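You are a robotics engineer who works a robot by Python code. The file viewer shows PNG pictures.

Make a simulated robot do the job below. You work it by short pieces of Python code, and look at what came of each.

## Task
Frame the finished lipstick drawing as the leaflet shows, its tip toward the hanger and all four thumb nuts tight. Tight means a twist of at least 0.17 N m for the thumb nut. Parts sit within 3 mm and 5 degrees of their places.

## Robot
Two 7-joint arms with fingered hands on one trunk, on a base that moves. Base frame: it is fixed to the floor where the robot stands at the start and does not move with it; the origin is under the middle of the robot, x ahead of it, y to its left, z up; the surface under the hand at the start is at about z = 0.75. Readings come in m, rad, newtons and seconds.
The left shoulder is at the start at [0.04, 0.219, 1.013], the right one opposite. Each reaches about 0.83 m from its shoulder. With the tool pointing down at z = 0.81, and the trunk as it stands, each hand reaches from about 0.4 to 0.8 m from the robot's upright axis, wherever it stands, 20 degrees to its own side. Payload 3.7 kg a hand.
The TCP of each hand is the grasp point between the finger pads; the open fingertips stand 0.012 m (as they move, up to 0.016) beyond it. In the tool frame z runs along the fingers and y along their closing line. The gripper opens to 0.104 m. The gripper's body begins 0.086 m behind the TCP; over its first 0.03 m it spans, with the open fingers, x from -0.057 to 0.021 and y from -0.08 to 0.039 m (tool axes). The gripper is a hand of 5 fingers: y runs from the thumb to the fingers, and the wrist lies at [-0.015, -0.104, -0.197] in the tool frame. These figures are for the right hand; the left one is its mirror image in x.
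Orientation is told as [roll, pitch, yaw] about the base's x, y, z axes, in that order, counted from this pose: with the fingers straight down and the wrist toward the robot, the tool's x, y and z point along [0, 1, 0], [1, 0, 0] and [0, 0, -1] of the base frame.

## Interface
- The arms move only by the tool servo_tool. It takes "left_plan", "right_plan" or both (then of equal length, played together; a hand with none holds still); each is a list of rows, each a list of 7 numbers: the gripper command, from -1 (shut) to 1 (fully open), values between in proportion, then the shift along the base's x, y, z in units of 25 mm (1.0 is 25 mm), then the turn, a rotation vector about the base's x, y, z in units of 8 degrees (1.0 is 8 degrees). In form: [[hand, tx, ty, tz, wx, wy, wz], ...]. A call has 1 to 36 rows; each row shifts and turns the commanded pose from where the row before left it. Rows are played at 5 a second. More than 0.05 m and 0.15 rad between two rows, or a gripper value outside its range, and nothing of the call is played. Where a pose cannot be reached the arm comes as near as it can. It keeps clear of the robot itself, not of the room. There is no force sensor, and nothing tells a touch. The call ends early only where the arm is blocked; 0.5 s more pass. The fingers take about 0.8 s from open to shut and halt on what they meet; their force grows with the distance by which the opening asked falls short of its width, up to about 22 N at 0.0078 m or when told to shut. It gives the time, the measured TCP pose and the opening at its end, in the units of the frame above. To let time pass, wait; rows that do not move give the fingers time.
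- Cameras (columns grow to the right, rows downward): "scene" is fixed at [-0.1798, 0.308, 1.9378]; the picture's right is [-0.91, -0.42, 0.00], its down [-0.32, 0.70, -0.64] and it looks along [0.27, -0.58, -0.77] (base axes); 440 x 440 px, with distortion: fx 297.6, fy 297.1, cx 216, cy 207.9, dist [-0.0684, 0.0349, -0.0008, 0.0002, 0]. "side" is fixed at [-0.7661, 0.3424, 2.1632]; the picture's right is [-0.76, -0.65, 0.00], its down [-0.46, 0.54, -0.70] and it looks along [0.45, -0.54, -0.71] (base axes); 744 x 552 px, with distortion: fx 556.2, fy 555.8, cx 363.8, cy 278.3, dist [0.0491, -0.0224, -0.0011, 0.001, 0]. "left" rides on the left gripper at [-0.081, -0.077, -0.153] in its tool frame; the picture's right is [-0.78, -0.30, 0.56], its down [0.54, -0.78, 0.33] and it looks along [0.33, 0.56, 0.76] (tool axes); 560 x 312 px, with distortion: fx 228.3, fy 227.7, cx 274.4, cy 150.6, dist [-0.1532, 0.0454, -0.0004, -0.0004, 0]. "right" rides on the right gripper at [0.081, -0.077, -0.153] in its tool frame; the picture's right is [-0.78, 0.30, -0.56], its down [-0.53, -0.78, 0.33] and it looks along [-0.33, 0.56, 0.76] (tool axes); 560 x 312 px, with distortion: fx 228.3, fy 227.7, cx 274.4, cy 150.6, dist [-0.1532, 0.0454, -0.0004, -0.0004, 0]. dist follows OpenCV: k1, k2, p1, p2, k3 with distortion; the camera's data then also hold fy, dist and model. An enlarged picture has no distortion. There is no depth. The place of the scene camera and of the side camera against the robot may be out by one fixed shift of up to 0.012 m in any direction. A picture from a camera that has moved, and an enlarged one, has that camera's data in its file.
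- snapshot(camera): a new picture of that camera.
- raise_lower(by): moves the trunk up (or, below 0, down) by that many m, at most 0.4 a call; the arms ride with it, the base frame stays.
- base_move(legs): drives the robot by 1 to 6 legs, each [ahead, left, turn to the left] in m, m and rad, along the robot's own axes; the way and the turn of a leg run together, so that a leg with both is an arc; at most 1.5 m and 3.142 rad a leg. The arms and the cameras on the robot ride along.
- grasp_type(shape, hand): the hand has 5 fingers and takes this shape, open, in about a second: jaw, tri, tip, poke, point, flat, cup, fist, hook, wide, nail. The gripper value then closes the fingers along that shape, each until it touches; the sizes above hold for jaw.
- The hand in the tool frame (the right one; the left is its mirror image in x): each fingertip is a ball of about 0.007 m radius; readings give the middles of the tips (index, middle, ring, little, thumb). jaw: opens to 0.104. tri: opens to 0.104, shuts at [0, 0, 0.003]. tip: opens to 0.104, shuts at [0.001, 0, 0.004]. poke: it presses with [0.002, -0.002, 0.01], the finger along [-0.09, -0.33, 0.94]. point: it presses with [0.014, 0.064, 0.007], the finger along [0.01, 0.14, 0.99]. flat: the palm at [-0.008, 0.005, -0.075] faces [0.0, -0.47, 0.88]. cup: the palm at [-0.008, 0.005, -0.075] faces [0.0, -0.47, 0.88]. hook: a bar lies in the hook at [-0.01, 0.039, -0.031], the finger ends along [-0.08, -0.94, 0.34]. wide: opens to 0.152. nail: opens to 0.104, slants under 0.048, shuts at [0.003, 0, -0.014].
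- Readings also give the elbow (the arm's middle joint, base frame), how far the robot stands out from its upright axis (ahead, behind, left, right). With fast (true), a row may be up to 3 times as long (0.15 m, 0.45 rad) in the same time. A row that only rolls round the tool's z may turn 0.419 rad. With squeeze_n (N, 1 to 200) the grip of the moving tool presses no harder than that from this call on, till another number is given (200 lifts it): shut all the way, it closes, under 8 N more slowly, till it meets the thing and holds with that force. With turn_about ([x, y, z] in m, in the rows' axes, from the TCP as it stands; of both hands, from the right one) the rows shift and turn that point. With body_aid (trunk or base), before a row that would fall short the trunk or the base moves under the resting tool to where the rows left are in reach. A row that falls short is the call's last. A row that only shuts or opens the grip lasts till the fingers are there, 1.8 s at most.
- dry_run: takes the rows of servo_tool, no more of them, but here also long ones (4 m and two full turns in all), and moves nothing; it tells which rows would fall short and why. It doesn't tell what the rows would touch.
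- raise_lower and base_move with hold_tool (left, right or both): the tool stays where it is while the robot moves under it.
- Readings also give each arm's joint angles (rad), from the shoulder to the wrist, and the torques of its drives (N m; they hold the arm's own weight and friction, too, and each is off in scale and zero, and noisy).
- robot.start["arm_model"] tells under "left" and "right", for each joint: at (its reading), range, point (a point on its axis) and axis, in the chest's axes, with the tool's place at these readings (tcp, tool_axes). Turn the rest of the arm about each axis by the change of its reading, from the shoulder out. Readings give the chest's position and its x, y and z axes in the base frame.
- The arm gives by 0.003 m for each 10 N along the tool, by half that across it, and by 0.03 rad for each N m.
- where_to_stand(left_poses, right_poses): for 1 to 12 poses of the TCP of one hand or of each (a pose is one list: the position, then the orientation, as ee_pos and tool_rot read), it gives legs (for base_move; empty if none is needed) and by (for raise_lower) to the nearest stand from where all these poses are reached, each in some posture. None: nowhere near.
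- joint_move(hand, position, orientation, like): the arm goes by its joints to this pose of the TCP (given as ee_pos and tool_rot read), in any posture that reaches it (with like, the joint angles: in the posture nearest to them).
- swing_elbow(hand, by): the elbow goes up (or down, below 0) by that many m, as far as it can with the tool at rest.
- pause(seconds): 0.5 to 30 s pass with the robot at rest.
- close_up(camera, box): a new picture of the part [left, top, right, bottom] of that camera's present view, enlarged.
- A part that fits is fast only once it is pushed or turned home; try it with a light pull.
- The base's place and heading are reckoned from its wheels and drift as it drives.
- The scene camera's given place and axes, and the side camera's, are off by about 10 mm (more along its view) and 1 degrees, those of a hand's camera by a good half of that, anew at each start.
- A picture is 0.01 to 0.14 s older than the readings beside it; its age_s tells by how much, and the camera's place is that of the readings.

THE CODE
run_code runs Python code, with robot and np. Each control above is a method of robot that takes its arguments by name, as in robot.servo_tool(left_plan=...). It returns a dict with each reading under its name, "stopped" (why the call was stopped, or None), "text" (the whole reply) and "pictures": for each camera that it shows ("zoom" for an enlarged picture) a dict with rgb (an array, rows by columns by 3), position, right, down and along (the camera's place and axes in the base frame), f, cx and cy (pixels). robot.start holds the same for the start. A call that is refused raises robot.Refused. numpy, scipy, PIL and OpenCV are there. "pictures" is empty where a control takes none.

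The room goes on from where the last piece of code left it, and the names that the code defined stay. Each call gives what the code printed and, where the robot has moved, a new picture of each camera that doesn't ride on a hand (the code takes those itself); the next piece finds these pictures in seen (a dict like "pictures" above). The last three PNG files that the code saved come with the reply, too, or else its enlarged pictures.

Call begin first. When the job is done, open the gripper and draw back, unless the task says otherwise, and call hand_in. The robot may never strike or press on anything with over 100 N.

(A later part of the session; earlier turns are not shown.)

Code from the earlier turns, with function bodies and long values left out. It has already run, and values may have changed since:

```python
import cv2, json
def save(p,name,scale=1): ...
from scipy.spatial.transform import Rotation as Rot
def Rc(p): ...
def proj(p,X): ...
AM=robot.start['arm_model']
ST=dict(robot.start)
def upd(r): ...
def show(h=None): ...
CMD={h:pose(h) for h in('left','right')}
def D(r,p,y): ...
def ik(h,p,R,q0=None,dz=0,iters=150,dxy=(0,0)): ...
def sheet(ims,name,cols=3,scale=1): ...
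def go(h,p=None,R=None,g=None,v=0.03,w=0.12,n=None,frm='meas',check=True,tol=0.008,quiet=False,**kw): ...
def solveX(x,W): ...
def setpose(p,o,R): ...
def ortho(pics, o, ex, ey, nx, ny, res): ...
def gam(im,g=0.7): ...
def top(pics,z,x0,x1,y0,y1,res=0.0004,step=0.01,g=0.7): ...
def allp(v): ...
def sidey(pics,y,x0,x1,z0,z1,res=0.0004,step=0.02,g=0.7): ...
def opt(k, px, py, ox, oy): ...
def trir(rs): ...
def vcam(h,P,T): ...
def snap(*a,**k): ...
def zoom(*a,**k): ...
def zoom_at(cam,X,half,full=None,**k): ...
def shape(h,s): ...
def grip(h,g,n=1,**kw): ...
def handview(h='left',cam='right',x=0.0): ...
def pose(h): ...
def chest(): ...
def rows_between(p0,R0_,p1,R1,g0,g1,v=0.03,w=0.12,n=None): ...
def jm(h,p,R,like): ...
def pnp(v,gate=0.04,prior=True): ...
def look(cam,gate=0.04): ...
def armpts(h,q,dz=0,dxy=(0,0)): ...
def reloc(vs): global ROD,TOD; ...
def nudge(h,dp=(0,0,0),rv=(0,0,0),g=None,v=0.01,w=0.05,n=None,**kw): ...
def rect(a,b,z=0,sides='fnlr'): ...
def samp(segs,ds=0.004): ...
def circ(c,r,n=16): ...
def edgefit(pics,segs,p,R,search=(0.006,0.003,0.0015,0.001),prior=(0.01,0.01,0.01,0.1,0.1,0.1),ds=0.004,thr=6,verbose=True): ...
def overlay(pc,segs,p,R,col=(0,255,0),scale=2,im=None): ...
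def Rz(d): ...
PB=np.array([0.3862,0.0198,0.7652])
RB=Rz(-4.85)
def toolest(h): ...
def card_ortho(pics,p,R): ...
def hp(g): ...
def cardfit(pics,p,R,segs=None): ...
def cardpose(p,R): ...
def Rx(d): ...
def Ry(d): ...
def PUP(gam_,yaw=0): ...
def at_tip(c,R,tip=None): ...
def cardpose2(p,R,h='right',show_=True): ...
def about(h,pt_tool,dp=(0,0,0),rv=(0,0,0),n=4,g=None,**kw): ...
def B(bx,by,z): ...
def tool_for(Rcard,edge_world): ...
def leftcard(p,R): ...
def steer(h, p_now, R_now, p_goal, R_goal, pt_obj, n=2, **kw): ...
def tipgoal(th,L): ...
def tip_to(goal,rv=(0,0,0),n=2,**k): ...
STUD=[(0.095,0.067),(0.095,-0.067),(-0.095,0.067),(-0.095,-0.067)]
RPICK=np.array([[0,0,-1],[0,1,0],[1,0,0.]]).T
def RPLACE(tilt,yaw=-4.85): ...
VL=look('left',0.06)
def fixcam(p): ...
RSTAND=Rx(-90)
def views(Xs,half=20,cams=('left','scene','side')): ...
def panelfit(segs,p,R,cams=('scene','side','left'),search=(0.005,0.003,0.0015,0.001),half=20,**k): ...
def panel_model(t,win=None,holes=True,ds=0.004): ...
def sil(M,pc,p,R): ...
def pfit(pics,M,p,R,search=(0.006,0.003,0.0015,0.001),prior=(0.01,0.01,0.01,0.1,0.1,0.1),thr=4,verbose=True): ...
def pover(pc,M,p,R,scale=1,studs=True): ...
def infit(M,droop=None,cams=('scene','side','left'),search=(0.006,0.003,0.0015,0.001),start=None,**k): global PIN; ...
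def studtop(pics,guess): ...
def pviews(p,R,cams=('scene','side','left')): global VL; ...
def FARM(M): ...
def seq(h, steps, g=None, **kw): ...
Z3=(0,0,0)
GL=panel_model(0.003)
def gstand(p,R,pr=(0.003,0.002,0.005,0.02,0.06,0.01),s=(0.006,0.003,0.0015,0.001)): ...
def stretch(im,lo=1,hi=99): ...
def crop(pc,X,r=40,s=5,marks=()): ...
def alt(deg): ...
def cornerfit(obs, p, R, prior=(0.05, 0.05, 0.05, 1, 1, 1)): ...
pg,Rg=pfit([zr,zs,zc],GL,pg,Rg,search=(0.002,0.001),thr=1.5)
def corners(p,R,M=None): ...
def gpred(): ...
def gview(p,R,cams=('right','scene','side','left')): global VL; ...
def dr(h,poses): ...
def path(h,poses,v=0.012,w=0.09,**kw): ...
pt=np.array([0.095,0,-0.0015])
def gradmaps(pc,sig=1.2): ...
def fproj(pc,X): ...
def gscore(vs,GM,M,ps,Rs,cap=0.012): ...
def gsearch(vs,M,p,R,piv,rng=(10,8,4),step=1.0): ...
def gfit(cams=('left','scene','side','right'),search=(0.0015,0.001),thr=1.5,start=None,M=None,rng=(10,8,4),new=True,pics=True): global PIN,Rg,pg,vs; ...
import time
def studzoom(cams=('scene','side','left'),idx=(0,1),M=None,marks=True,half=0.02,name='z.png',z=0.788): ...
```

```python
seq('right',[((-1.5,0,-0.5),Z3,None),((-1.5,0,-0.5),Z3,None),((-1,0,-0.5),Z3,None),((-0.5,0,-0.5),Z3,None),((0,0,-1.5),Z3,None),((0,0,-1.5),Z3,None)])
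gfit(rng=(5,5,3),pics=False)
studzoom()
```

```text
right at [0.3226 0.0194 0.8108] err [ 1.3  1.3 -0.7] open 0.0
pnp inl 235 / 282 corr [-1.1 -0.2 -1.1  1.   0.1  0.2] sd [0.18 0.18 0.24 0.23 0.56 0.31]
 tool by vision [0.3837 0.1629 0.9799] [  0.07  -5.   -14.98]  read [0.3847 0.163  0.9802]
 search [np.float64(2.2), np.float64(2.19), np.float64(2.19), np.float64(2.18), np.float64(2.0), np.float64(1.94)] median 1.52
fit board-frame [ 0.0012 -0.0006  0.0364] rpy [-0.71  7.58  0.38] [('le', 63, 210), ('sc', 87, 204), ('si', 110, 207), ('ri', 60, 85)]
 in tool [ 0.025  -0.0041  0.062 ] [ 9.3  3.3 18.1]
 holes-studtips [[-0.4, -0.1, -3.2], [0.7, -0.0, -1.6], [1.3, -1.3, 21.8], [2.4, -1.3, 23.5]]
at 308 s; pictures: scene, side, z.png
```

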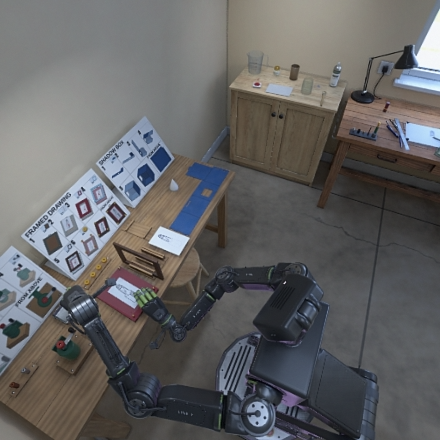

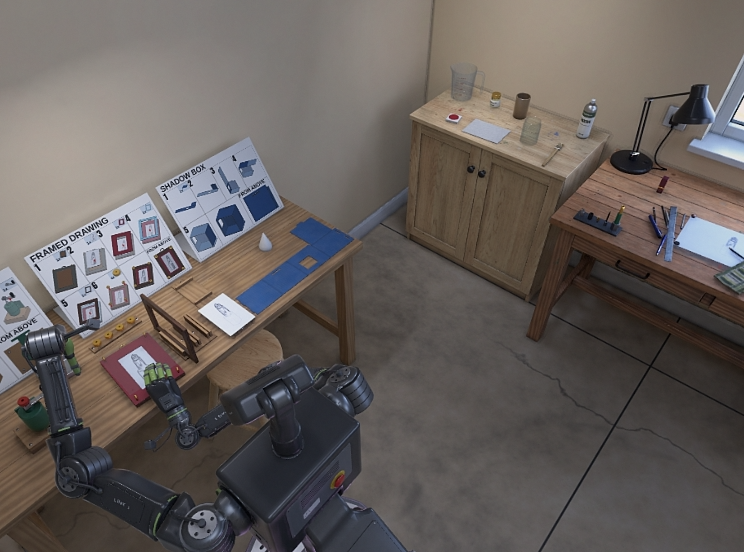

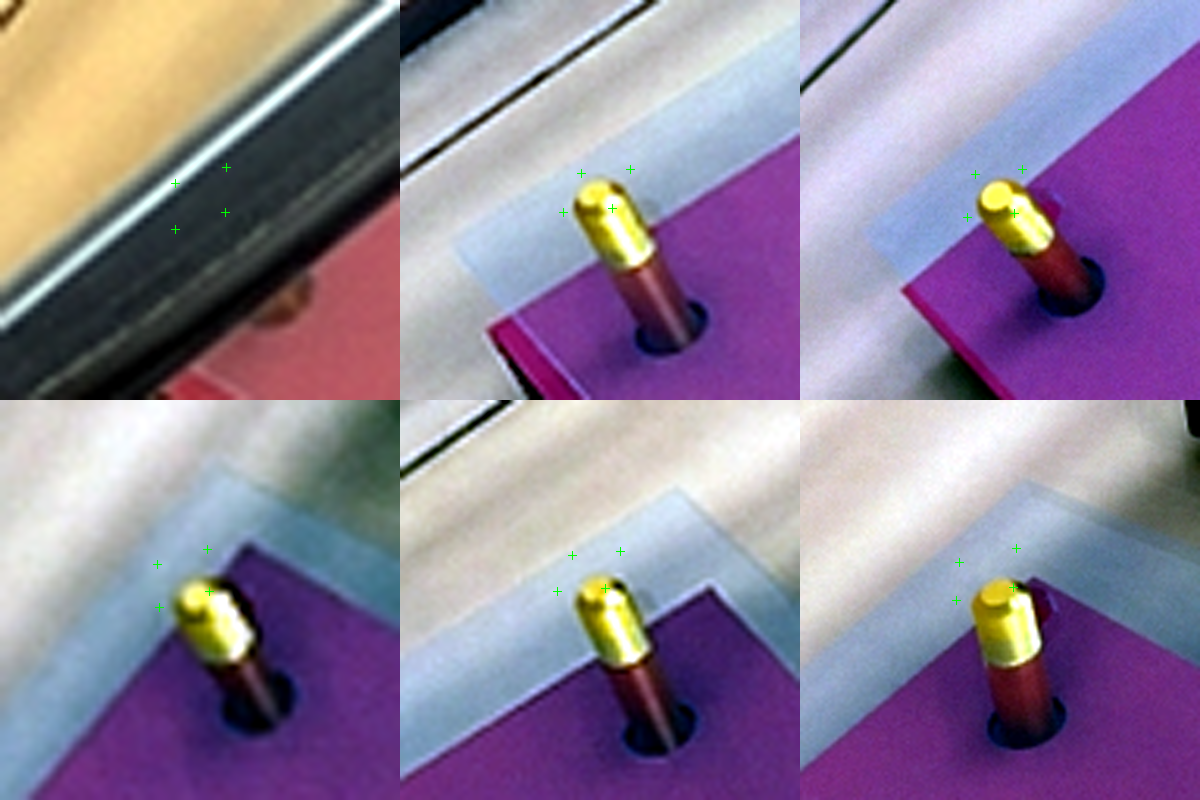

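```python
seq('right',[((0.6,0,-1.3),(0,2,0),None)]*3+[((-0.5,0,-2),(0,2.5,0),None)]*6)
P,T=toolest('right');print(P,np.degrees(Rot.from_matrix(RB.T@T@(Rx(90)@RPICK).T).as_euler('xyz')))
# start: far holes on the mat, pane through the pinch
def onfar(M,z0,zp,d=0.156):
    a=np.degrees(np.arcsin((zp-M['t']/2-z0)/d));R=RB@Ry(a);return B(0.095,0,z0)-R@FARM(M),R
gfit(start=onfar(GL,0.769,P[2]),rng=(3,3,2),pics=False)
studzoom(cams=('side','left'),idx=(0,1,2,3))
```

```text
right at [0.3196 0.0188 0.7963] err [-0.5  0.6  0.7] open 0.0
[0.3192 0.0191 0.7968] [-16.9994  20.9293 -17.7745]
pnp inl 233 / 277 corr [-0.8 -0.1 -1.1  0.8  0.2  0.1] sd [0.2  0.19 0.23 0.23 0.56 0.33]
 tool by vision [0.3837 0.163  0.98  ] [  0.06  -5.   -14.99]  read [0.3845 0.163  0.9803]
 search [np.float64(2.63), np.float64(2.63), np.float64(2.62), np.float64(2.59), np.float64(2.3), np.float64(2.28)] median 1.7
fit board-frame [-0.0008 -0.0007  0.019 ] rpy [0.04 8.43 0.36] [('le', 124, 191), ('sc', 99, 209), ('si', 120, 182), ('ri', 64, 182)]
 in tool [0.0215 0.017  0.0616] [ 10.3 -16.3  14.2]
 holes-studtips [[-2.4, -0.2, -21.2], [-1.6, -0.1, -21.3], [-0.4, -1.3, 6.6], [0.5, -1.3, 6.5]]
at 311 s; pictures: scene, side, z.png
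```

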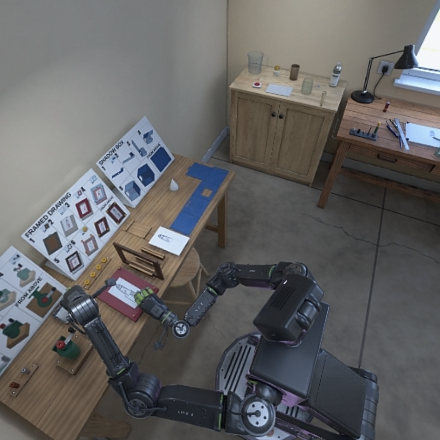

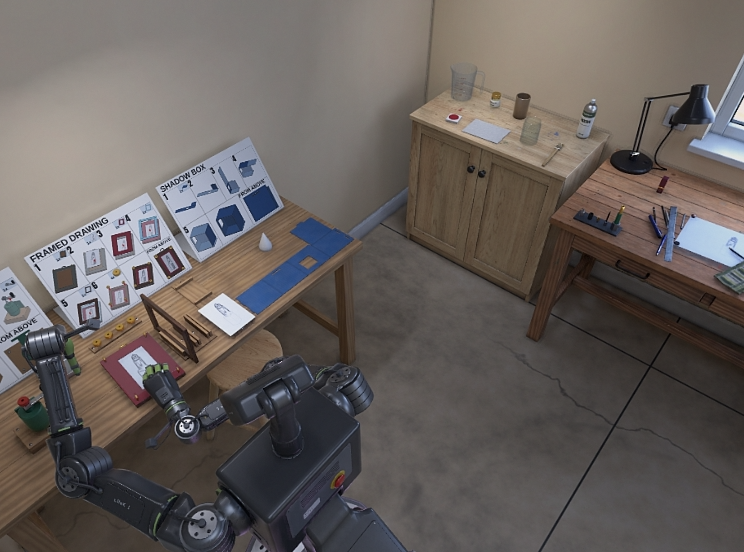

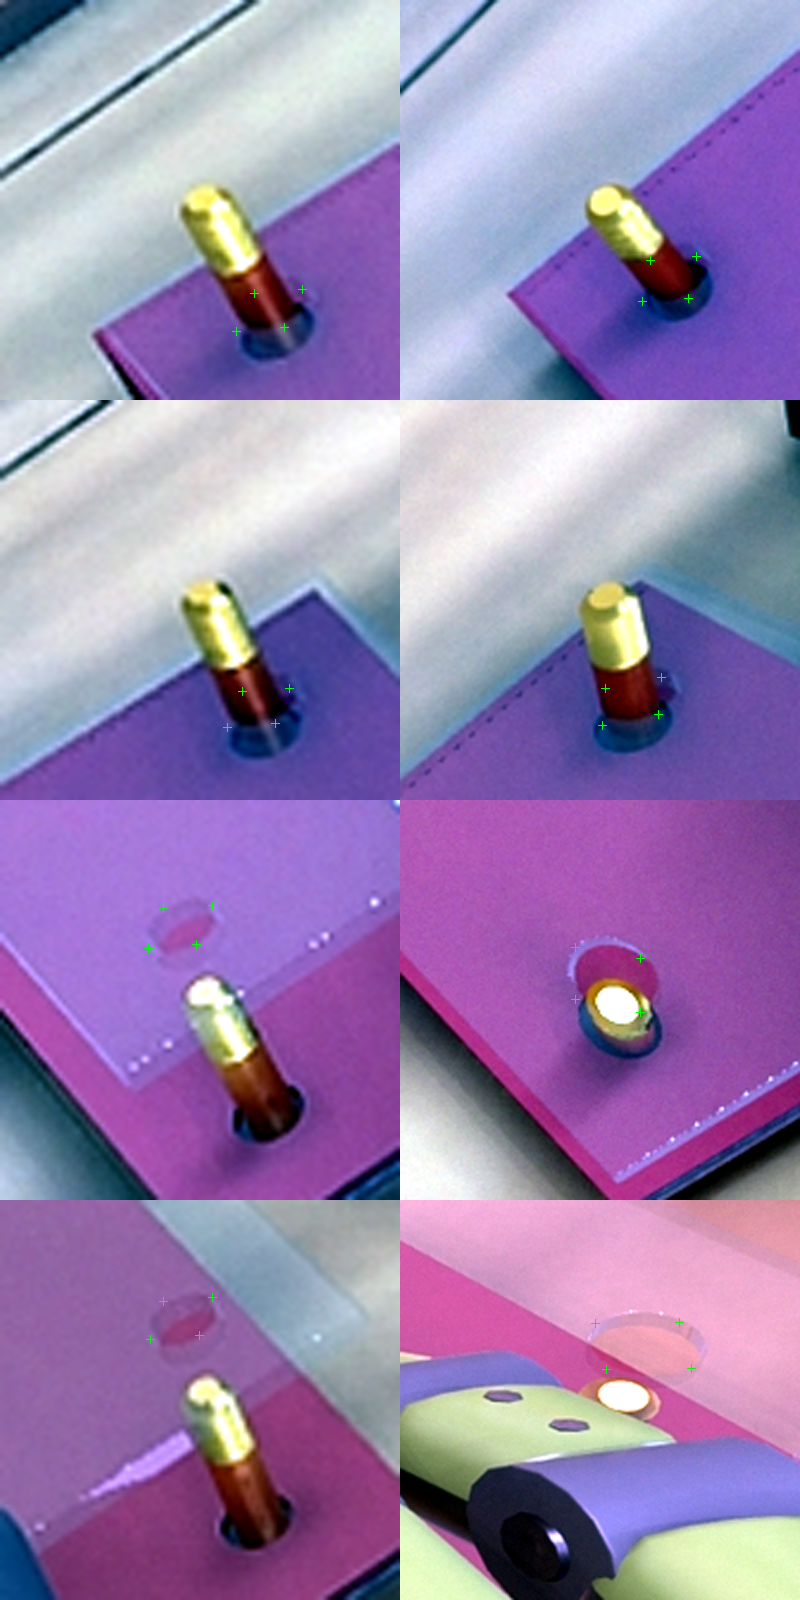

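```python
print([(P+T@np.array(q)).round(4) for q in [(0,-0.017,0.003),(0,-0.026,-0.015),(0,-0.04,-0.05),(0.081,-0.077,-0.153)]])
seq('right',[((0.2,0.6,-1.5),(0,0.3,0),None)]*2+[((0,0,-1.5),(0,0.3,0),None)]*4)
P,T=toolest('right');print(P)
gfit(start=onfar(GL,0.7685,P[2]),rng=(2,2,1),pics=False)
studzoom(cams=('side','left'),idx=(2,3),marks=False)
```

```text
[array([0.3145, 0.0156, 0.7806]), array([0.2952, 0.0209, 0.779 ]), array([0.259 , 0.0315, 0.779 ]), array([0.1764, 0.1381, 0.7606])]
right at [0.3198 0.0197 0.7891] err [-0.8  0.4  2.5] open 0.0
[0.3189 0.0199 0.7896]
pnp inl 231 / 282 corr [-1.1 -0.2 -1.4  0.9 -0.6  0.3] sd [0.2  0.19 0.23 0.22 0.55 0.32]
 tool by vision [0.3831 0.1627 0.9801] [  0.09  -5.05 -14.98]  read [0.3842 0.1629 0.9806]
 search [np.float64(2.54), np.float64(2.53), np.float64(2.53), np.float64(2.52), np.float64(2.48), np.float64(2.46)] median 1.85
fit board-frame [-0.0011 -0.      0.0157] rpy [-0.41  6.54  0.29] [('le', 89, 206), ('sc', 77, 193), ('si', 99, 179), ('ri', 29, 182)]
 in tool [0.02   0.022  0.0598] [ 10.2 -19.4  13.6]
 holes-studtips [[-2.2, 0.5, -21.9], [-1.5, 0.5, -20.9], [-1.0, -0.5, -0.2], [-0.2, -0.5, 0.7]]
at 312 s; pictures: scene, side, z.png
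```

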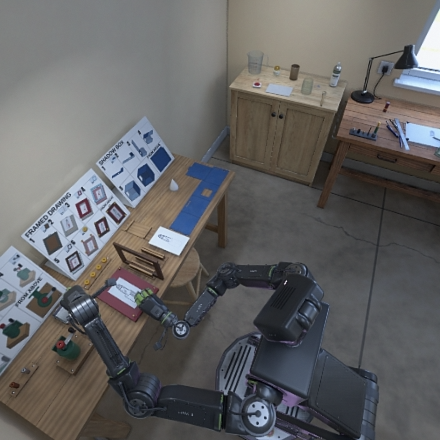

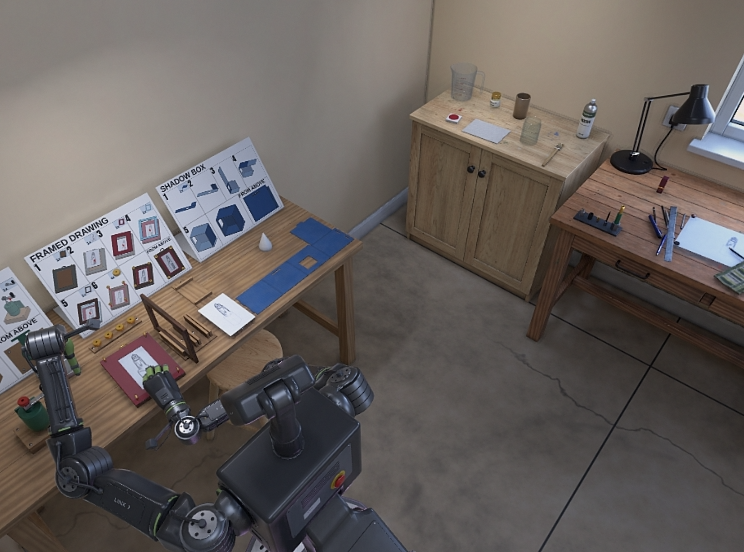

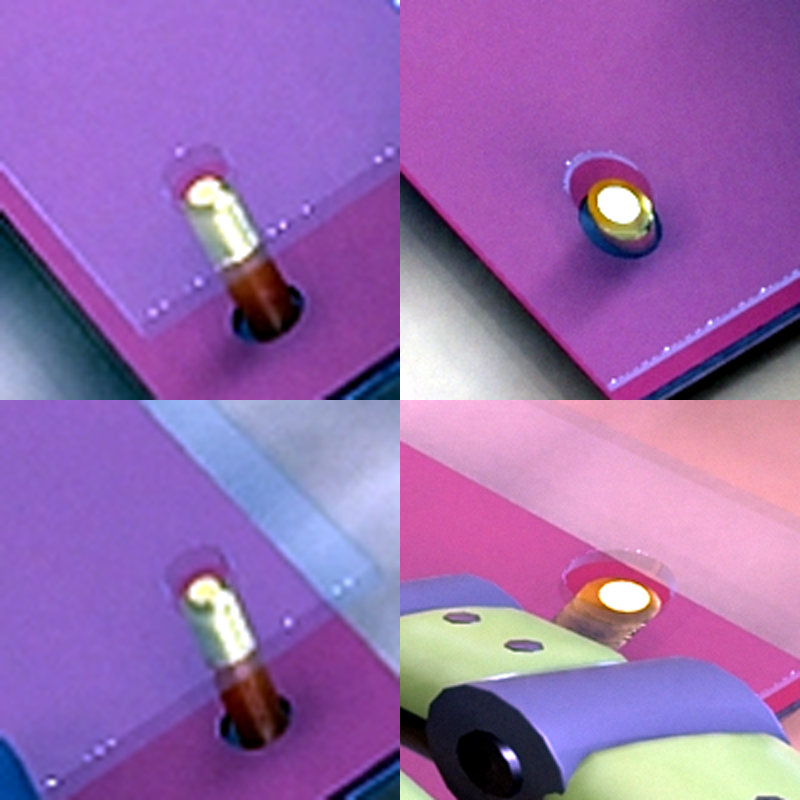

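```python
seq('right',[((-0.8,0,-0.8),Z3,None)]*2)
grip('right',-0.85)
seq('right',[((-2,0,0),Z3,None)]*4)
P,T=toolest('right');print(P,ST['right_opening'],ST['right_fingertips'])
studzoom(cams=('side','left'),idx=(2,3),marks=False)
```

```text
right at [0.3198 0.0183 0.7863] err [ 0.8 -1.2  1.3] open 0.0
right open 0.0064 [[0.005, 0.0112, 0.0047], [-0.0098, 0.0088, 0.0031], [-0.0271, 0.0028, -0.0011], [-0.0421, 0.0074, -0.0137], [0.001, -0.0112, 0.0022]]
right at [0.3122 0.0194 0.789 ] err [ 1.2 -0.8  4. ] open 0.0059
[0.3121 0.0195 0.7892] 0.0059 [[0.005, 0.0112, 0.0047], [-0.0098, 0.0088, 0.0031], [-0.0271, 0.0028, -0.0011], [-0.0421, 0.0074, -0.0137], [0.0, -0.0118, 0.0031]]
at 316 s; pictures: scene, side, z.png
```

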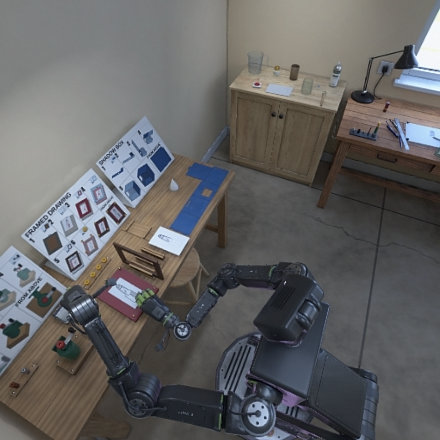

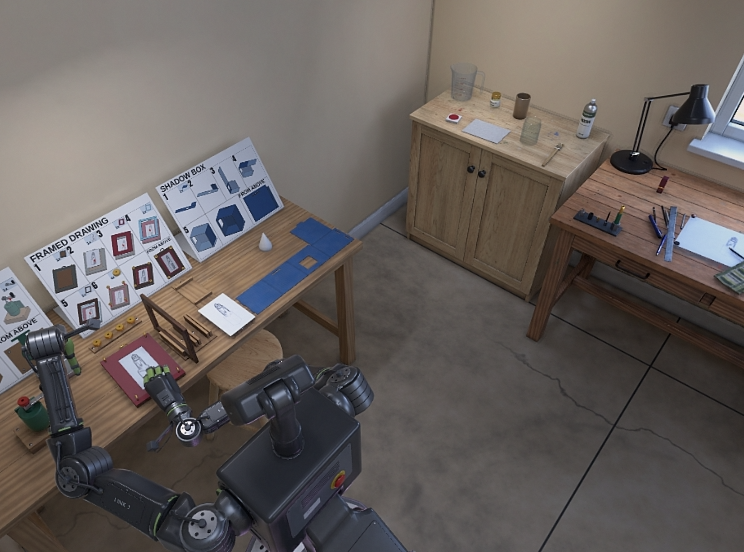

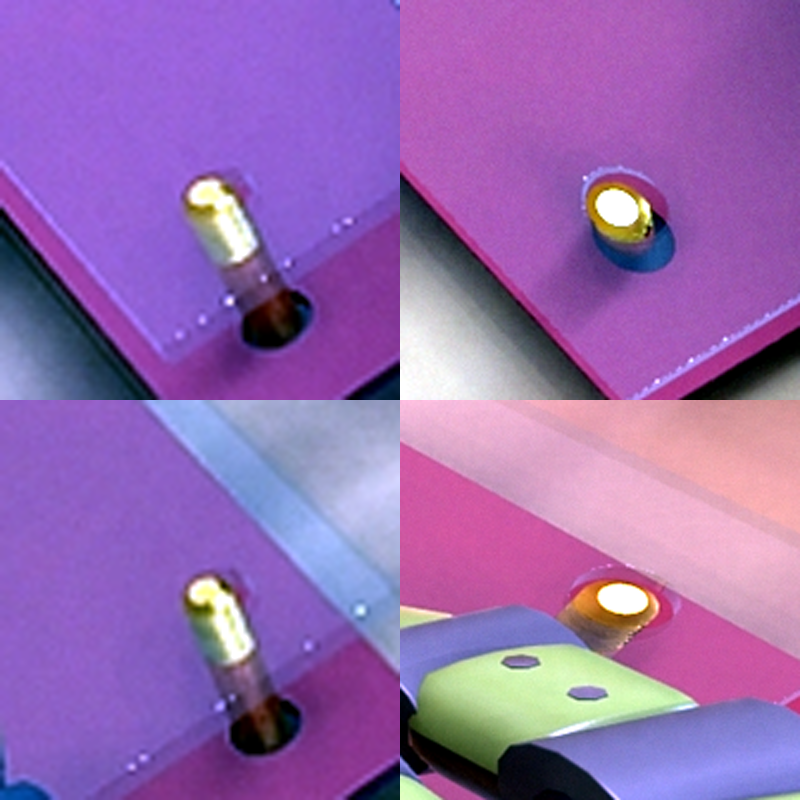

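```python
seq('right',[((0,0,1.5),Z3,None)]*2+[((-3,0,0),Z3,None)]*6)
studzoom(cams=('side','left'),idx=(2,3),marks=False,name='y.png')
```

```text
right at [0.2954 0.0233 0.7908] err [2.3 1.6 2.8] open 0.0064
at 318 s; pictures: scene, side, y.png
```

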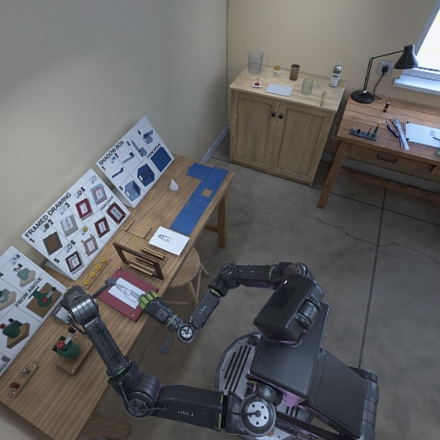

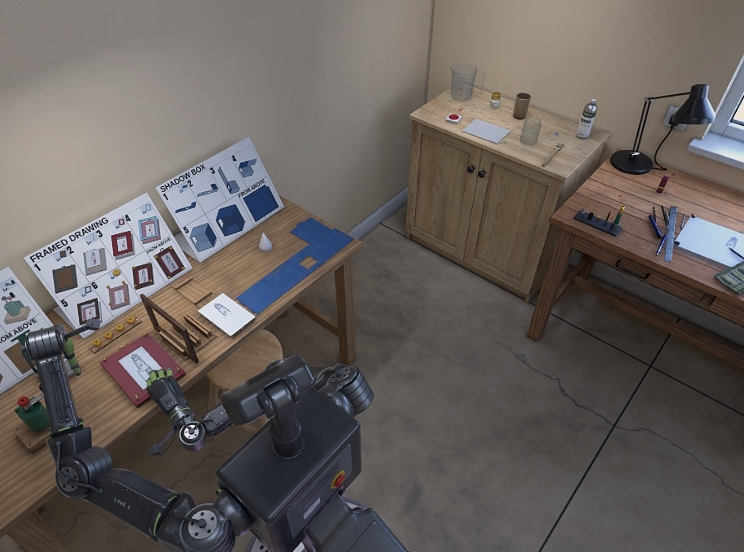

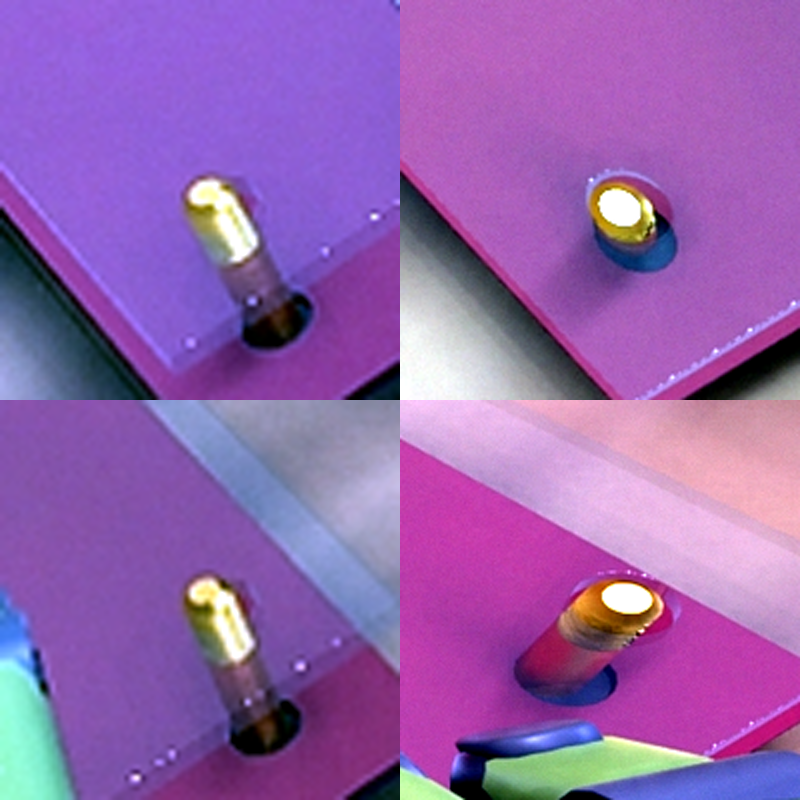

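```python
seq('right',[((-3,0,-0.5),Z3,None)]*4+[((-1.5,0,-0.5),Z3,None)]*10+[((-5,0,0),Z3,None)]*4)
studzoom(cams=('side','left'),idx=(0,1,2,3),marks=False,name='y.png',z=0.78)
```

```text
right at [0.246  0.0269 0.7814] err [-0.3  1.3  0.4] open 0.0082
at 322 s; pictures: scene, side, y.png
```

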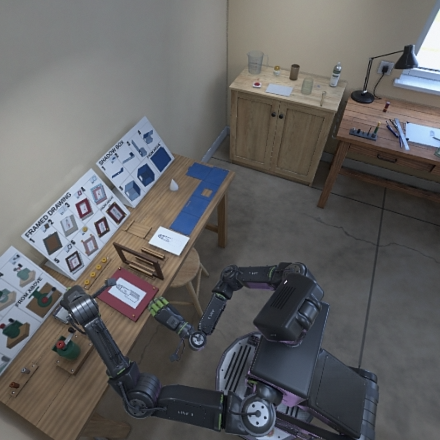

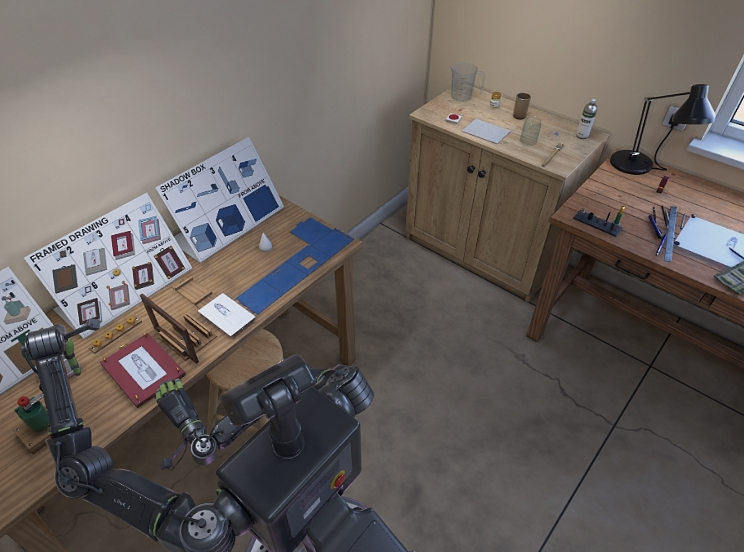

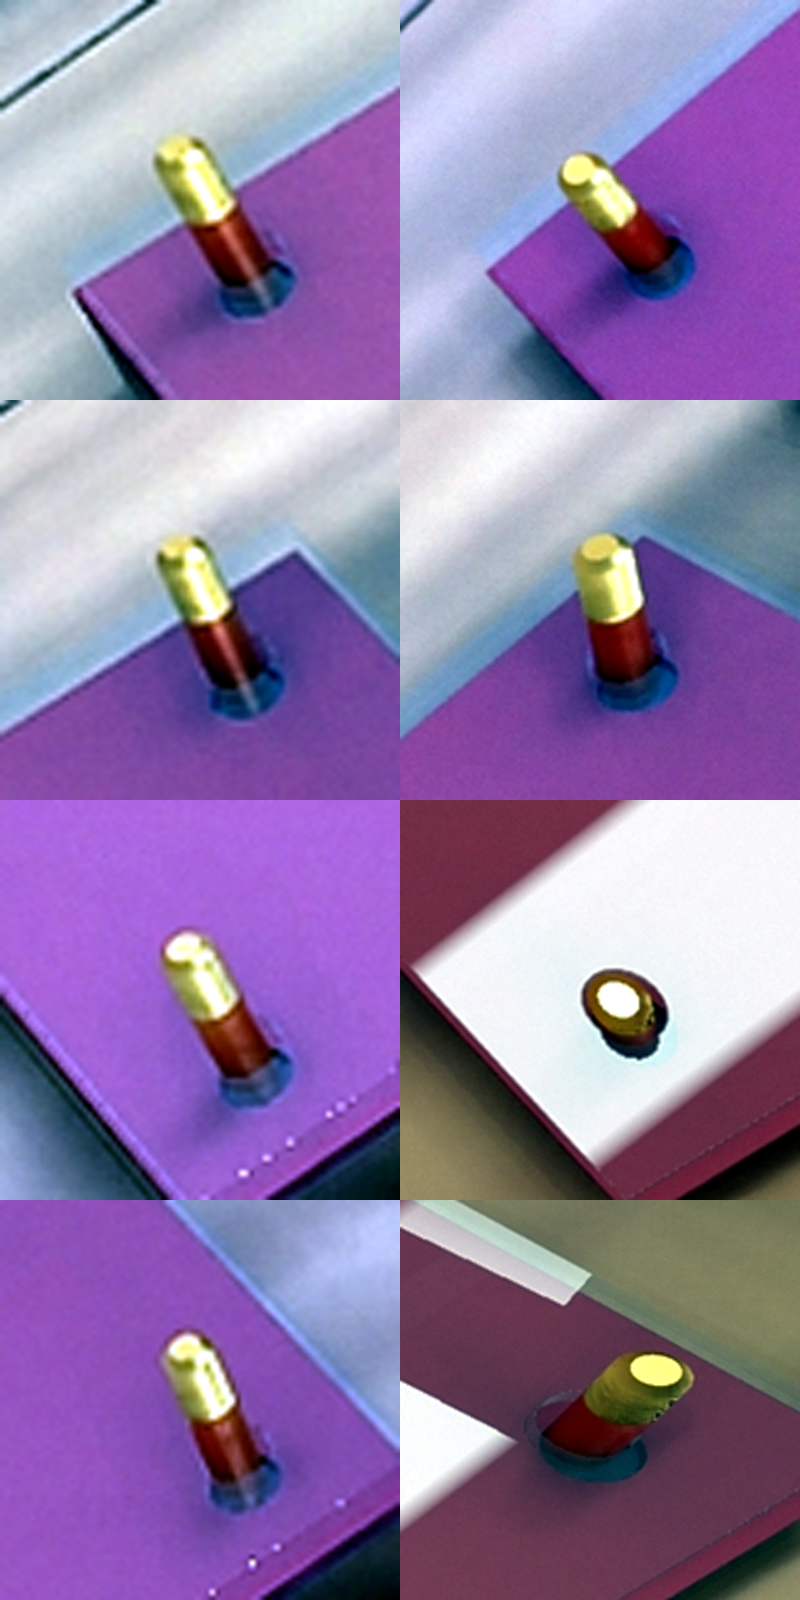

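```python
VL=look('left')
def zl(X,half,v=None,cam='left'):
    f=(v or VL)['full'];z=zoom_at(cam,np.atleast_2d(X),half,full=f);setpose(z,np.array(f['position']),Rc(f));return z
P,T=toolest('right');W=P+T@np.array([-0.015,-0.104,-0.197])
a=zoom_at('side',np.array([W,P]),70);b=zoom_at('scene',np.array([W,P]),45)
def ringdraw(pc,c,rs,scale):
    im=cv2.resize(np.asarray(pc['rgb']),None,fx=scale,fy=scale,interpolation=cv2.INTER_CUBIC);u=(proj(pc,c)[0]+0.5)*scale-0.5;dep=(c-pc['position'])@Rc(pc)[:,2]
    for r in rs: cv2.circle(im,(int(u[0]),int(u[1])),int(r*pc['f']/dep*scale),(0,255,0),1)
    return im
save({'rgb':gam(ringdraw(a,W,(0.03,0.04,0.05),1.5),0.7)},'a.png');save({'rgb':gam(ringdraw(b,W,(0.03,0.04,0.05),2),0.7)},'b.png')
c=zoom_at('side',np.array([[0.278,-0.1,0.755],[0.494,-0.1,0.915]]),40);save({'rgb':gam(c['rgb'],0.7)},'c.png',1.5)
```

```text
pnp inl 244 / 287 corr [-0.8 -0.2 -0.4  0.2 -1.2  0.3] sd [0.2  0.2  0.24 0.24 0.56 0.34]
 tool by vision [0.3834 0.1628 0.9798] [  0.08  -5.02 -14.98]  read [0.3844 0.1629 0.9803]
at 322 s; pictures: a.png, b.png, c.png
```

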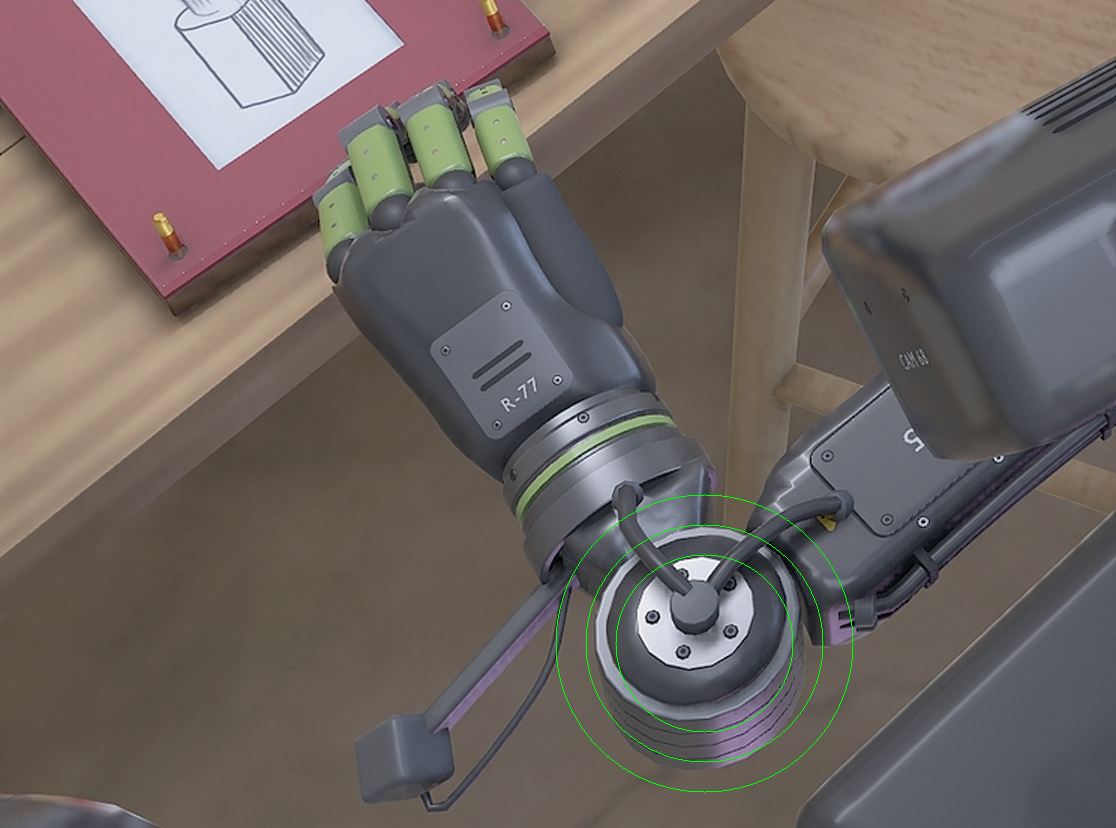

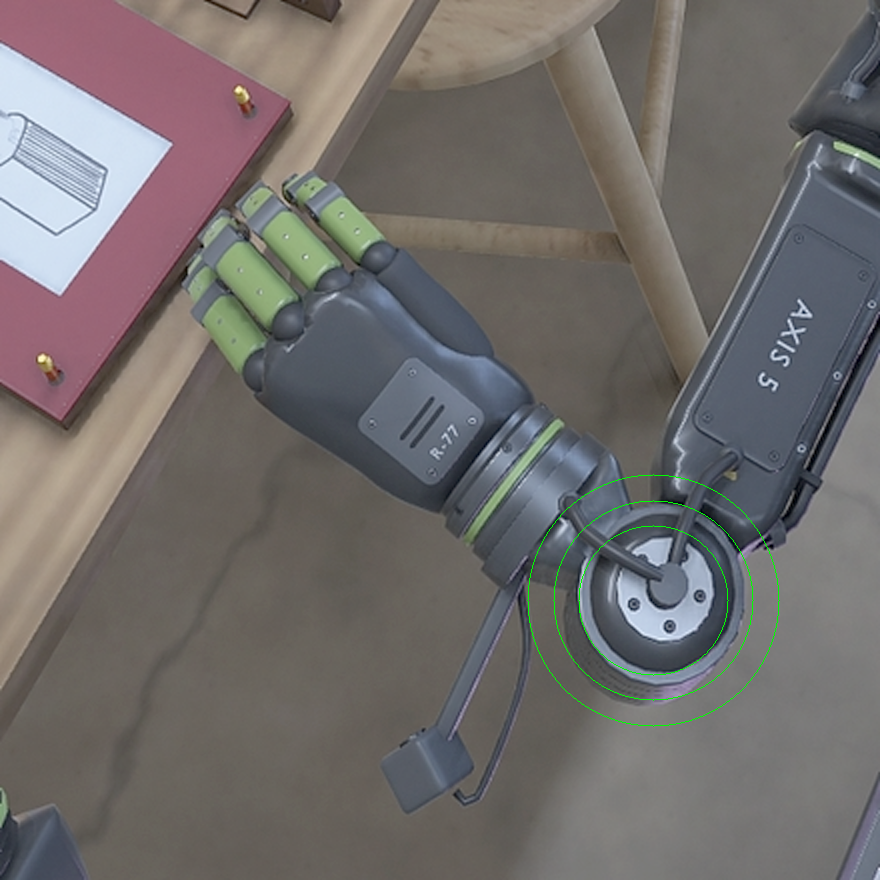

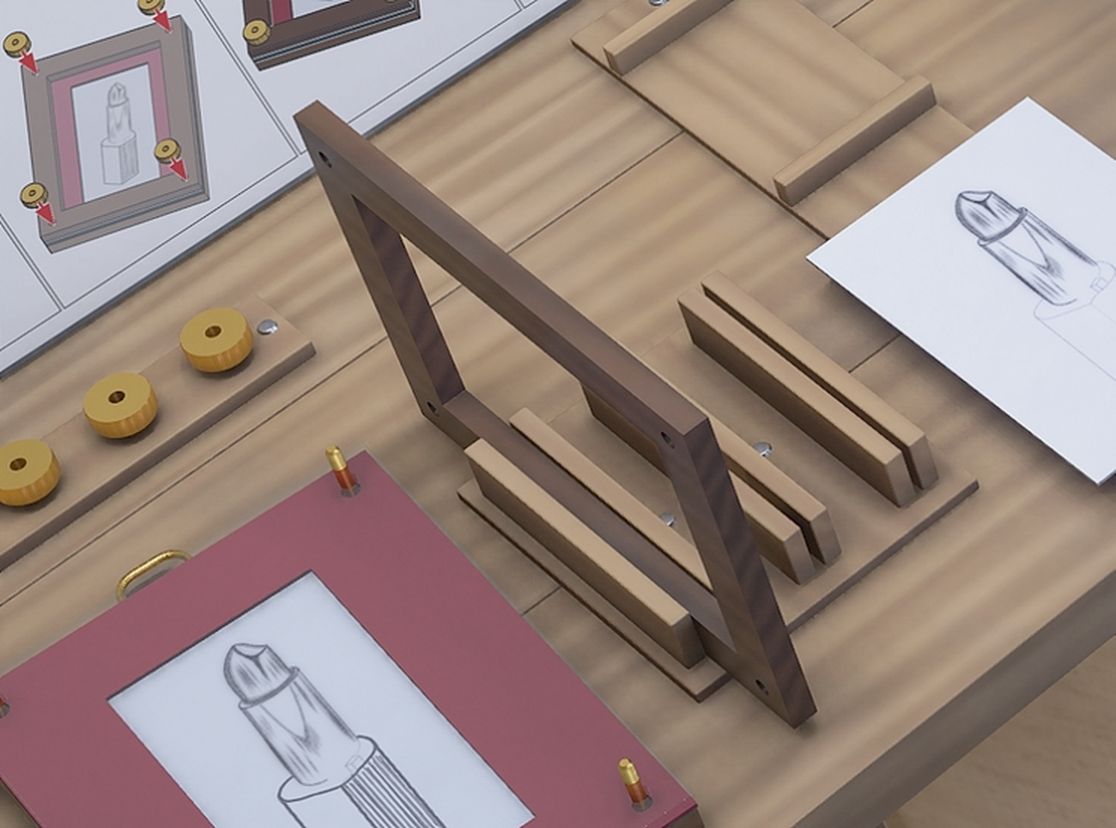

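```python
def RT(z,y):
    z=np.array(z,float);y=np.array(y,float);return np.c_[np.cross(y,z),y,z]
from scipy.spatial.transform import Slerp
def follow(h,poses,q0,dz,dxy,n=6):
    q=q0;Q=[];rg=np.array(AM[h]['range'])
    for (p0,R0_),(p1,R1) in zip(poses[:-1],poses[1:]):
        sl=Slerp([0,1],Rot.from_matrix([R0_,R1]))
        for s in np.linspace(0,1,n):
            q,e=ik(h,np.array(p0)*(1-s)+np.array(p1)*s,sl(s).as_matrix(),q,dz,60,dxy)
            if e>1e-3: return None
            Q.append(q)
    Q=np.array(Q);return np.minimum(Q-rg[:,0],rg[:,1]-Q).min(),Q
def explore(h,poses,stands,ntry=10):
    rs=np.random.default_rng(1);rg=np.array(AM[h]['range']);out=[]
    for dx,dy,dz in stands:
        best=None
        for k in range(ntry):
            q,e=ik(h,*poses[0],rg.mean(1)+rs.uniform(-1,1,7)*(rg[:,1]-rg[:,0])*0.35,dz,80,(dx,dy))
            if e>1e-3: continue
            r=follow(h,poses,q,dz,(dx,dy),4)
            if r and (best is None or r[0]>best[0]): best=r
        if best:
            El=np.array([armpts(h,q,dz,(dx,dy))[0] for q in best[1]])
            print((dx,dy,dz),'margin',round(best[0],2),'q0',best[1][0].round(2),'q1',best[1][-1].round(2),'elbow y',El[:,1].min().round(2),El[:,1].max().round(2),'z',El[:,2].min().round(2))
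        else: print((dx,dy,dz),None)
print(chest()[0],{k:ST[k] for k in ST if 'stand' in k})
t=time.time()
print('left palm-up')
Ra=RT((0,-1,0),(0,0,-1));Rb=RB@RT((0,0,-1),(0,1,0))
explore('left',[((0.386,-0.1,0.9035),Ra),((0.386,-0.1,0.96),Ra),((0.386,-0.05,0.96),Ra),((0.38,-0.048,0.85),Rb),((0.38,-0.048,0.778),Rb)],[(0.2,0,0.15),(0.25,-0.1,0.15),(0.25,-0.1,0.25),(0.25,-0.2,0.2)],8)
print('right palm-up')
Ra=RT((0,1,0),(0,0,-1));Rb=RB@RT((0,0,-1),(0,-1,0))
explore('right',[((0.386,-0.1,0.9035),Ra),((0.386,-0.1,0.96),Ra),((0.386,0.05,0.96),Ra),((0.39,0.088,0.85),Rb),((0.39,0.088,0.778),Rb)],[(0.25,0,0.15),(0.28,0.05,0.25)],8)
print('right short bar')
Ra=RT((0,1,0),(1,0,0));Rb=RB@RT((0,0,-1),(1,0,0))
explore('right',[((0.29,-0.1,0.85),Ra),((0.29,-0.1,0.92),Ra),((0.29,0.02,0.92),Ra),((0.29,0.04,0.85),Rb),((0.29,0.04,0.778),Rb)],[(0,0,0),(0,0,0.1),(0.1,0,0.1)],8)
print(time.time()-t)
```

```text
[-0.2847  0.0002  0.9784] {'stands out': [0.747, 0.43, 0.385, 0.282]}
left palm-up
(0.2, 0, 0.15) margin 0.04 q0 [ 1.21  0.48 -1.46  1.61  1.81 -0.73  2.42] q1 [ 1.49 -0.37 -2.11  0.88  1.58 -1.72  2.73] elbow y 0.09 0.39 z 1.03
(0.25, -0.1, 0.15) margin 0.02 q0 [ 1.72  0.73 -2.18  1.9  -0.51  0.38 -1.35] q1 [ 1.89 -0.3  -2.54  1.51 -1.14  1.24 -0.22] elbow y 0.01 0.36 z 1.15
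(0.25, -0.1, 0.25) margin 0.31 q0 [ 1.06  0.76 -1.6   1.71 -1.16  0.58 -1.11] q1 [ 1.37 -0.09 -2.21  1.28 -1.74  1.56 -0.16] elbow y 0.08 0.36 z 1.11
(0.25, -0.2, 0.2) margin 0.02 q0 [ 0.57  0.9  -0.79  1.79 -1.33  1.09 -1.12] q1 [ 1.25  0.36 -1.84  1.66 -2.08  1.86 -0.26] elbow y 0.12 0.29 z 1.01
right palm-up
(0.25, 0, 0.15) None
(0.28, 0.05, 0.25) margin 0.09 q0 [ 0.79  1.13 -1.32  1.74 -0.94  0.82 -1.52] q1 [ 1.21 -0.31 -2.06  0.93 -1.72  1.71 -0.12] elbow y -0.46 -0.05 z 1.12
right short bar
(0, 0, 0) margin 0.3 q0 [ 0.51  0.44 -0.23  1.56 -1.46  0.79 -2.56] q1 [ 1.32  0.08 -1.22  1.36 -2.51  1.61 -1.95] elbow y -0.37 -0.22 z 0.74
(0, 0, 0.1) margin 0.4 q0 [ 0.42  0.35 -0.21  1.35  1.86 -0.81  0.18] q1 [ 1.1   0.06 -1.21  1.3   0.42 -1.48  1.17] elbow y -0.35 -0.22 z 0.81
(0.1, 0, 0.1) margin 0.45 q0 [ 0.5   0.95 -0.98  1.76  0.17  0.32  2.33] q1 [ 1.62  0.12 -1.96  1.72  0.89 -1.33  1.89] elbow y -0.49 -0.24 z 0.89
8.060303449630737
at 322 s; pictures: none, as the robot has not moved
```

```python
CMD['right']=pose('right')
nudge('right',(-0.02,0,0),v=0.02)
nudge('right',(0,0,0.14),v=0.04)
r=upd(robot.raise_lower(by=0.1));CMD['right']=pose('right');CMD['left']=pose('left');print(r['text'][:200])
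shape('right','tri')
print(ST['right_fingertips'],ST['right_joint angles'],ST['left_elbow'])
RFP=RT((0,1,0),(1,0,0))
dr('right',[((0.25,-0.1,1.02),RPLACE(20,10)),((0.26,-0.18,1.0),RFP),((0.29,-0.17,0.845),RFP),((0.29,-0.10,0.845),RFP)])
r=follow('right',[pose('right'),((0.25,-0.1,1.02),RPLACE(20,10)),((0.26,-0.18,1.0),RFP),((0.29,-0.17,0.845),RFP),((0.29,-0.10,0.845),RFP),((0.29,0.02,0.92),RFP),((0.29,0.04,0.85),RB@D(0,0,0)),((0.29,0.04,0.778),RB@D(0,0,0))],np.array(ST['right_joint angles']),0,(0,0))
print(r and (r[0],r[1][5::6].round(2)))
```

```text
right at [0.2269 0.0272 0.7804] err mm [ 0.9  0.3 -1. ] deg [ 0.15 -0.13 -0.09] open 0.0082 elbow [-0.0107, -0.2269, 0.7628]
right at [0.2261 0.0256 0.9209] err mm [ 0.1 -1.4 -0.5] deg [ 0.12 -0.2  -0.01] open 0.0082 elbow [0.0251, -0.2083, 0.8158]
time_s: 325.7
left_ee_pos: [0.3833, 0.1616, 1.0783]
left_tool_rot: [0.001, -0.086, -0.264]
left_opening: 0.1028
left_shape: jaw
left_fingertips: [[-0.0063, 0.0551, 0.0035], [0.0111, 0.0594, 0.0036], [
[[0.0088, 0.0587, 0.0025], [-0.0086, 0.0589, 0.0049], [-0.0257, -0.0069, -0.0534], [-0.0366, -0.0094, -0.0565], [-0.0001, -0.0579, 0.0015]] [1.028, 0.028, -1.33, 1.902, -0.819, -1.824, 0.838] [0.0592, 0.304, 1.09]
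19 every row is in reach
right fingertips at the last pose, as now bent (base frame): [[0.348, -0.098, 0.853], [0.348, -0.096, 0.835], [0.282, -0.154, 0.819], [0.28, -0.158, 0.809], [0.231, -0.099, 0.845]]
(np.float64(0.18807072446627782), array([[ 0.88,  0.77, -1.13,  2.24, -0.65, -1.1 ,  1.46],
       [ 1.58,  1.15, -1.88,  1.66,  0.58,  0.5 ,  2.47],
       [ 1.19,  0.88, -1.81,  1.24,  0.71,  0.75,  2.2 ],
       [ 1.14,  0.79, -1.72,  1.34,  0.8 ,  0.59,  2.06],
       [ 1.08,  0.64, -1.4 ,  1.54,  0.99,  0.15,  1.77],
       [ 1.61,  0.12, -1.72,  1.36,  0.99, -1.31,  1.45],
       [ 1.49,  0.09, -1.79,  1.3 ,  0.88, -1.22,  1.51]]))
at 327 s; pictures: scene, side
```

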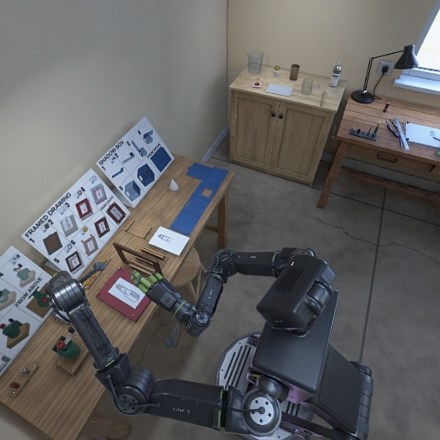

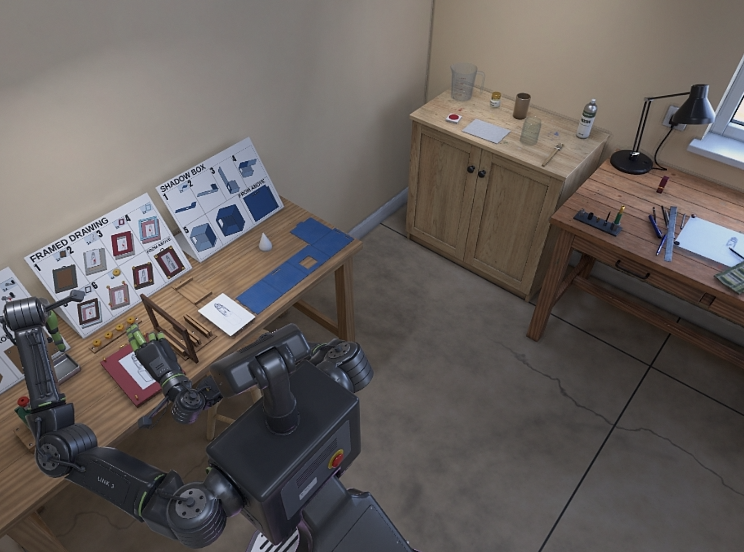

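```python
grip('right',-0.1)
path('right',[((0.25,-0.1,1.03),RPLACE(20,10)),((0.27,-0.19,1.0),RFP)],v=0.03,w=0.13)
show('right')
go('left',(0.383,0.175,0.98),D(0,-5,-15))
VL=look('left');VR=look('right')
FM=panel_model(0.010,(0.085,0.057))
pf,Rf=np.array([0.3857,-0.10,0.835]),RSTAND.copy()
def fview(p,R,cams=('left','scene','side','right')):
    global VL,VR
    Xs=np.vstack([corners(p,R)]+([np.array([B(a,b,0.78) for a,b in STUD])] if abs(p[1]-PB[1])<0.05 and p[2]<0.88 else []));o=[]
    for c in cams:
        if c=='left': VL=look('left');o.append(zl(Xs,60))
        elif c=='right': o.append(snap('right'))
        else: o.append(zoom_at(c,Xs,20))
    return o
vs=fview(pf,Rf,('left','scene','side'))
pf,Rf=pfit(vs,FM,pf,Rf,search=(0.003,0.0015,0.001));print(pf,np.degrees(Rot.from_matrix(Rf@RSTAND.T).as_rotvec()))
save({'rgb':pover(vs[0],FM,pf,Rf,2)},'a.png');save({'rgb':pover(vs[2],FM,pf,Rf,1.5)},'b.png');save({'rgb':pover(VR['full'],FM,pf,Rf,2)},'c.png')
```

```text
right open 0.0474 [[0.009, 0.0308, 0.0041], [-0.0089, 0.0314, 0.0039], [-0.0253, -0.007, -0.0554], [-0.0372, -0.008, -0.0606], [0.0006, -0.0313, 0.0036]]
right 20 rows; at [ 0.2706 -0.1887  1.0021] err [0.6 1.3 2.1] [ 0.07  0.34 -0.31] open 0.0474 elbow [-0.0964, -0.4955, 1.0843]
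right pos [ 0.2685 -0.1904  1.0021] rpy [90.07  0.34 -0.46] open 0.0474 q [ 1.67  1.13 -2.    1.63  0.64  0.54  2.45] t 333.3
left at [0.3814 0.1738 0.9802] err mm [-1.6 -1.2  0.2] deg [ 0.17 -0.03 -0.02] open 0.1028 elbow [0.0413, 0.3376, 1.0191]
pnp inl 234 / 284 corr [-0.3  0.6 -1.1 -0.6 -0.8  0.4] sd [0.22 0.21 0.24 0.24 0.58 0.36]
 tool by vision [0.3817 0.1751 0.9801] [  0.18  -5.06 -14.99]  read [0.3814 0.1738 0.9802]
pnp inl 291 / 338 corr [-1.   1.5 -0.2  0.4 -0.7  0.5] sd [0.18 0.14 0.33 0.18 0.58 0.28]
 tool by vision [ 0.2684 -0.1884  1.0004] [90.1   0.21 -0.23]  read [ 0.2691 -0.1899  1.0004]
pnp inl 233 / 285 corr [-0.2  0.6 -1.2 -0.6 -0.9  0.3] sd [0.21 0.2  0.23 0.24 0.57 0.35]
 tool by vision [0.3818 0.1751 0.98  ] [  0.19  -5.07 -14.99]  read [0.3814 0.1738 0.9802]
fit board-frame [ 0.0086 -0.1186  0.0719] rpy [-90.09   0.06   4.62] [('le', 93, 160), ('sc', 289, 347), ('si', 295, 312)]
[ 0.3848 -0.0991  0.8371] [-0.0936  0.0618 -0.2323]
at 335 s; pictures: scene, side, a.png, b.png, c.png
```

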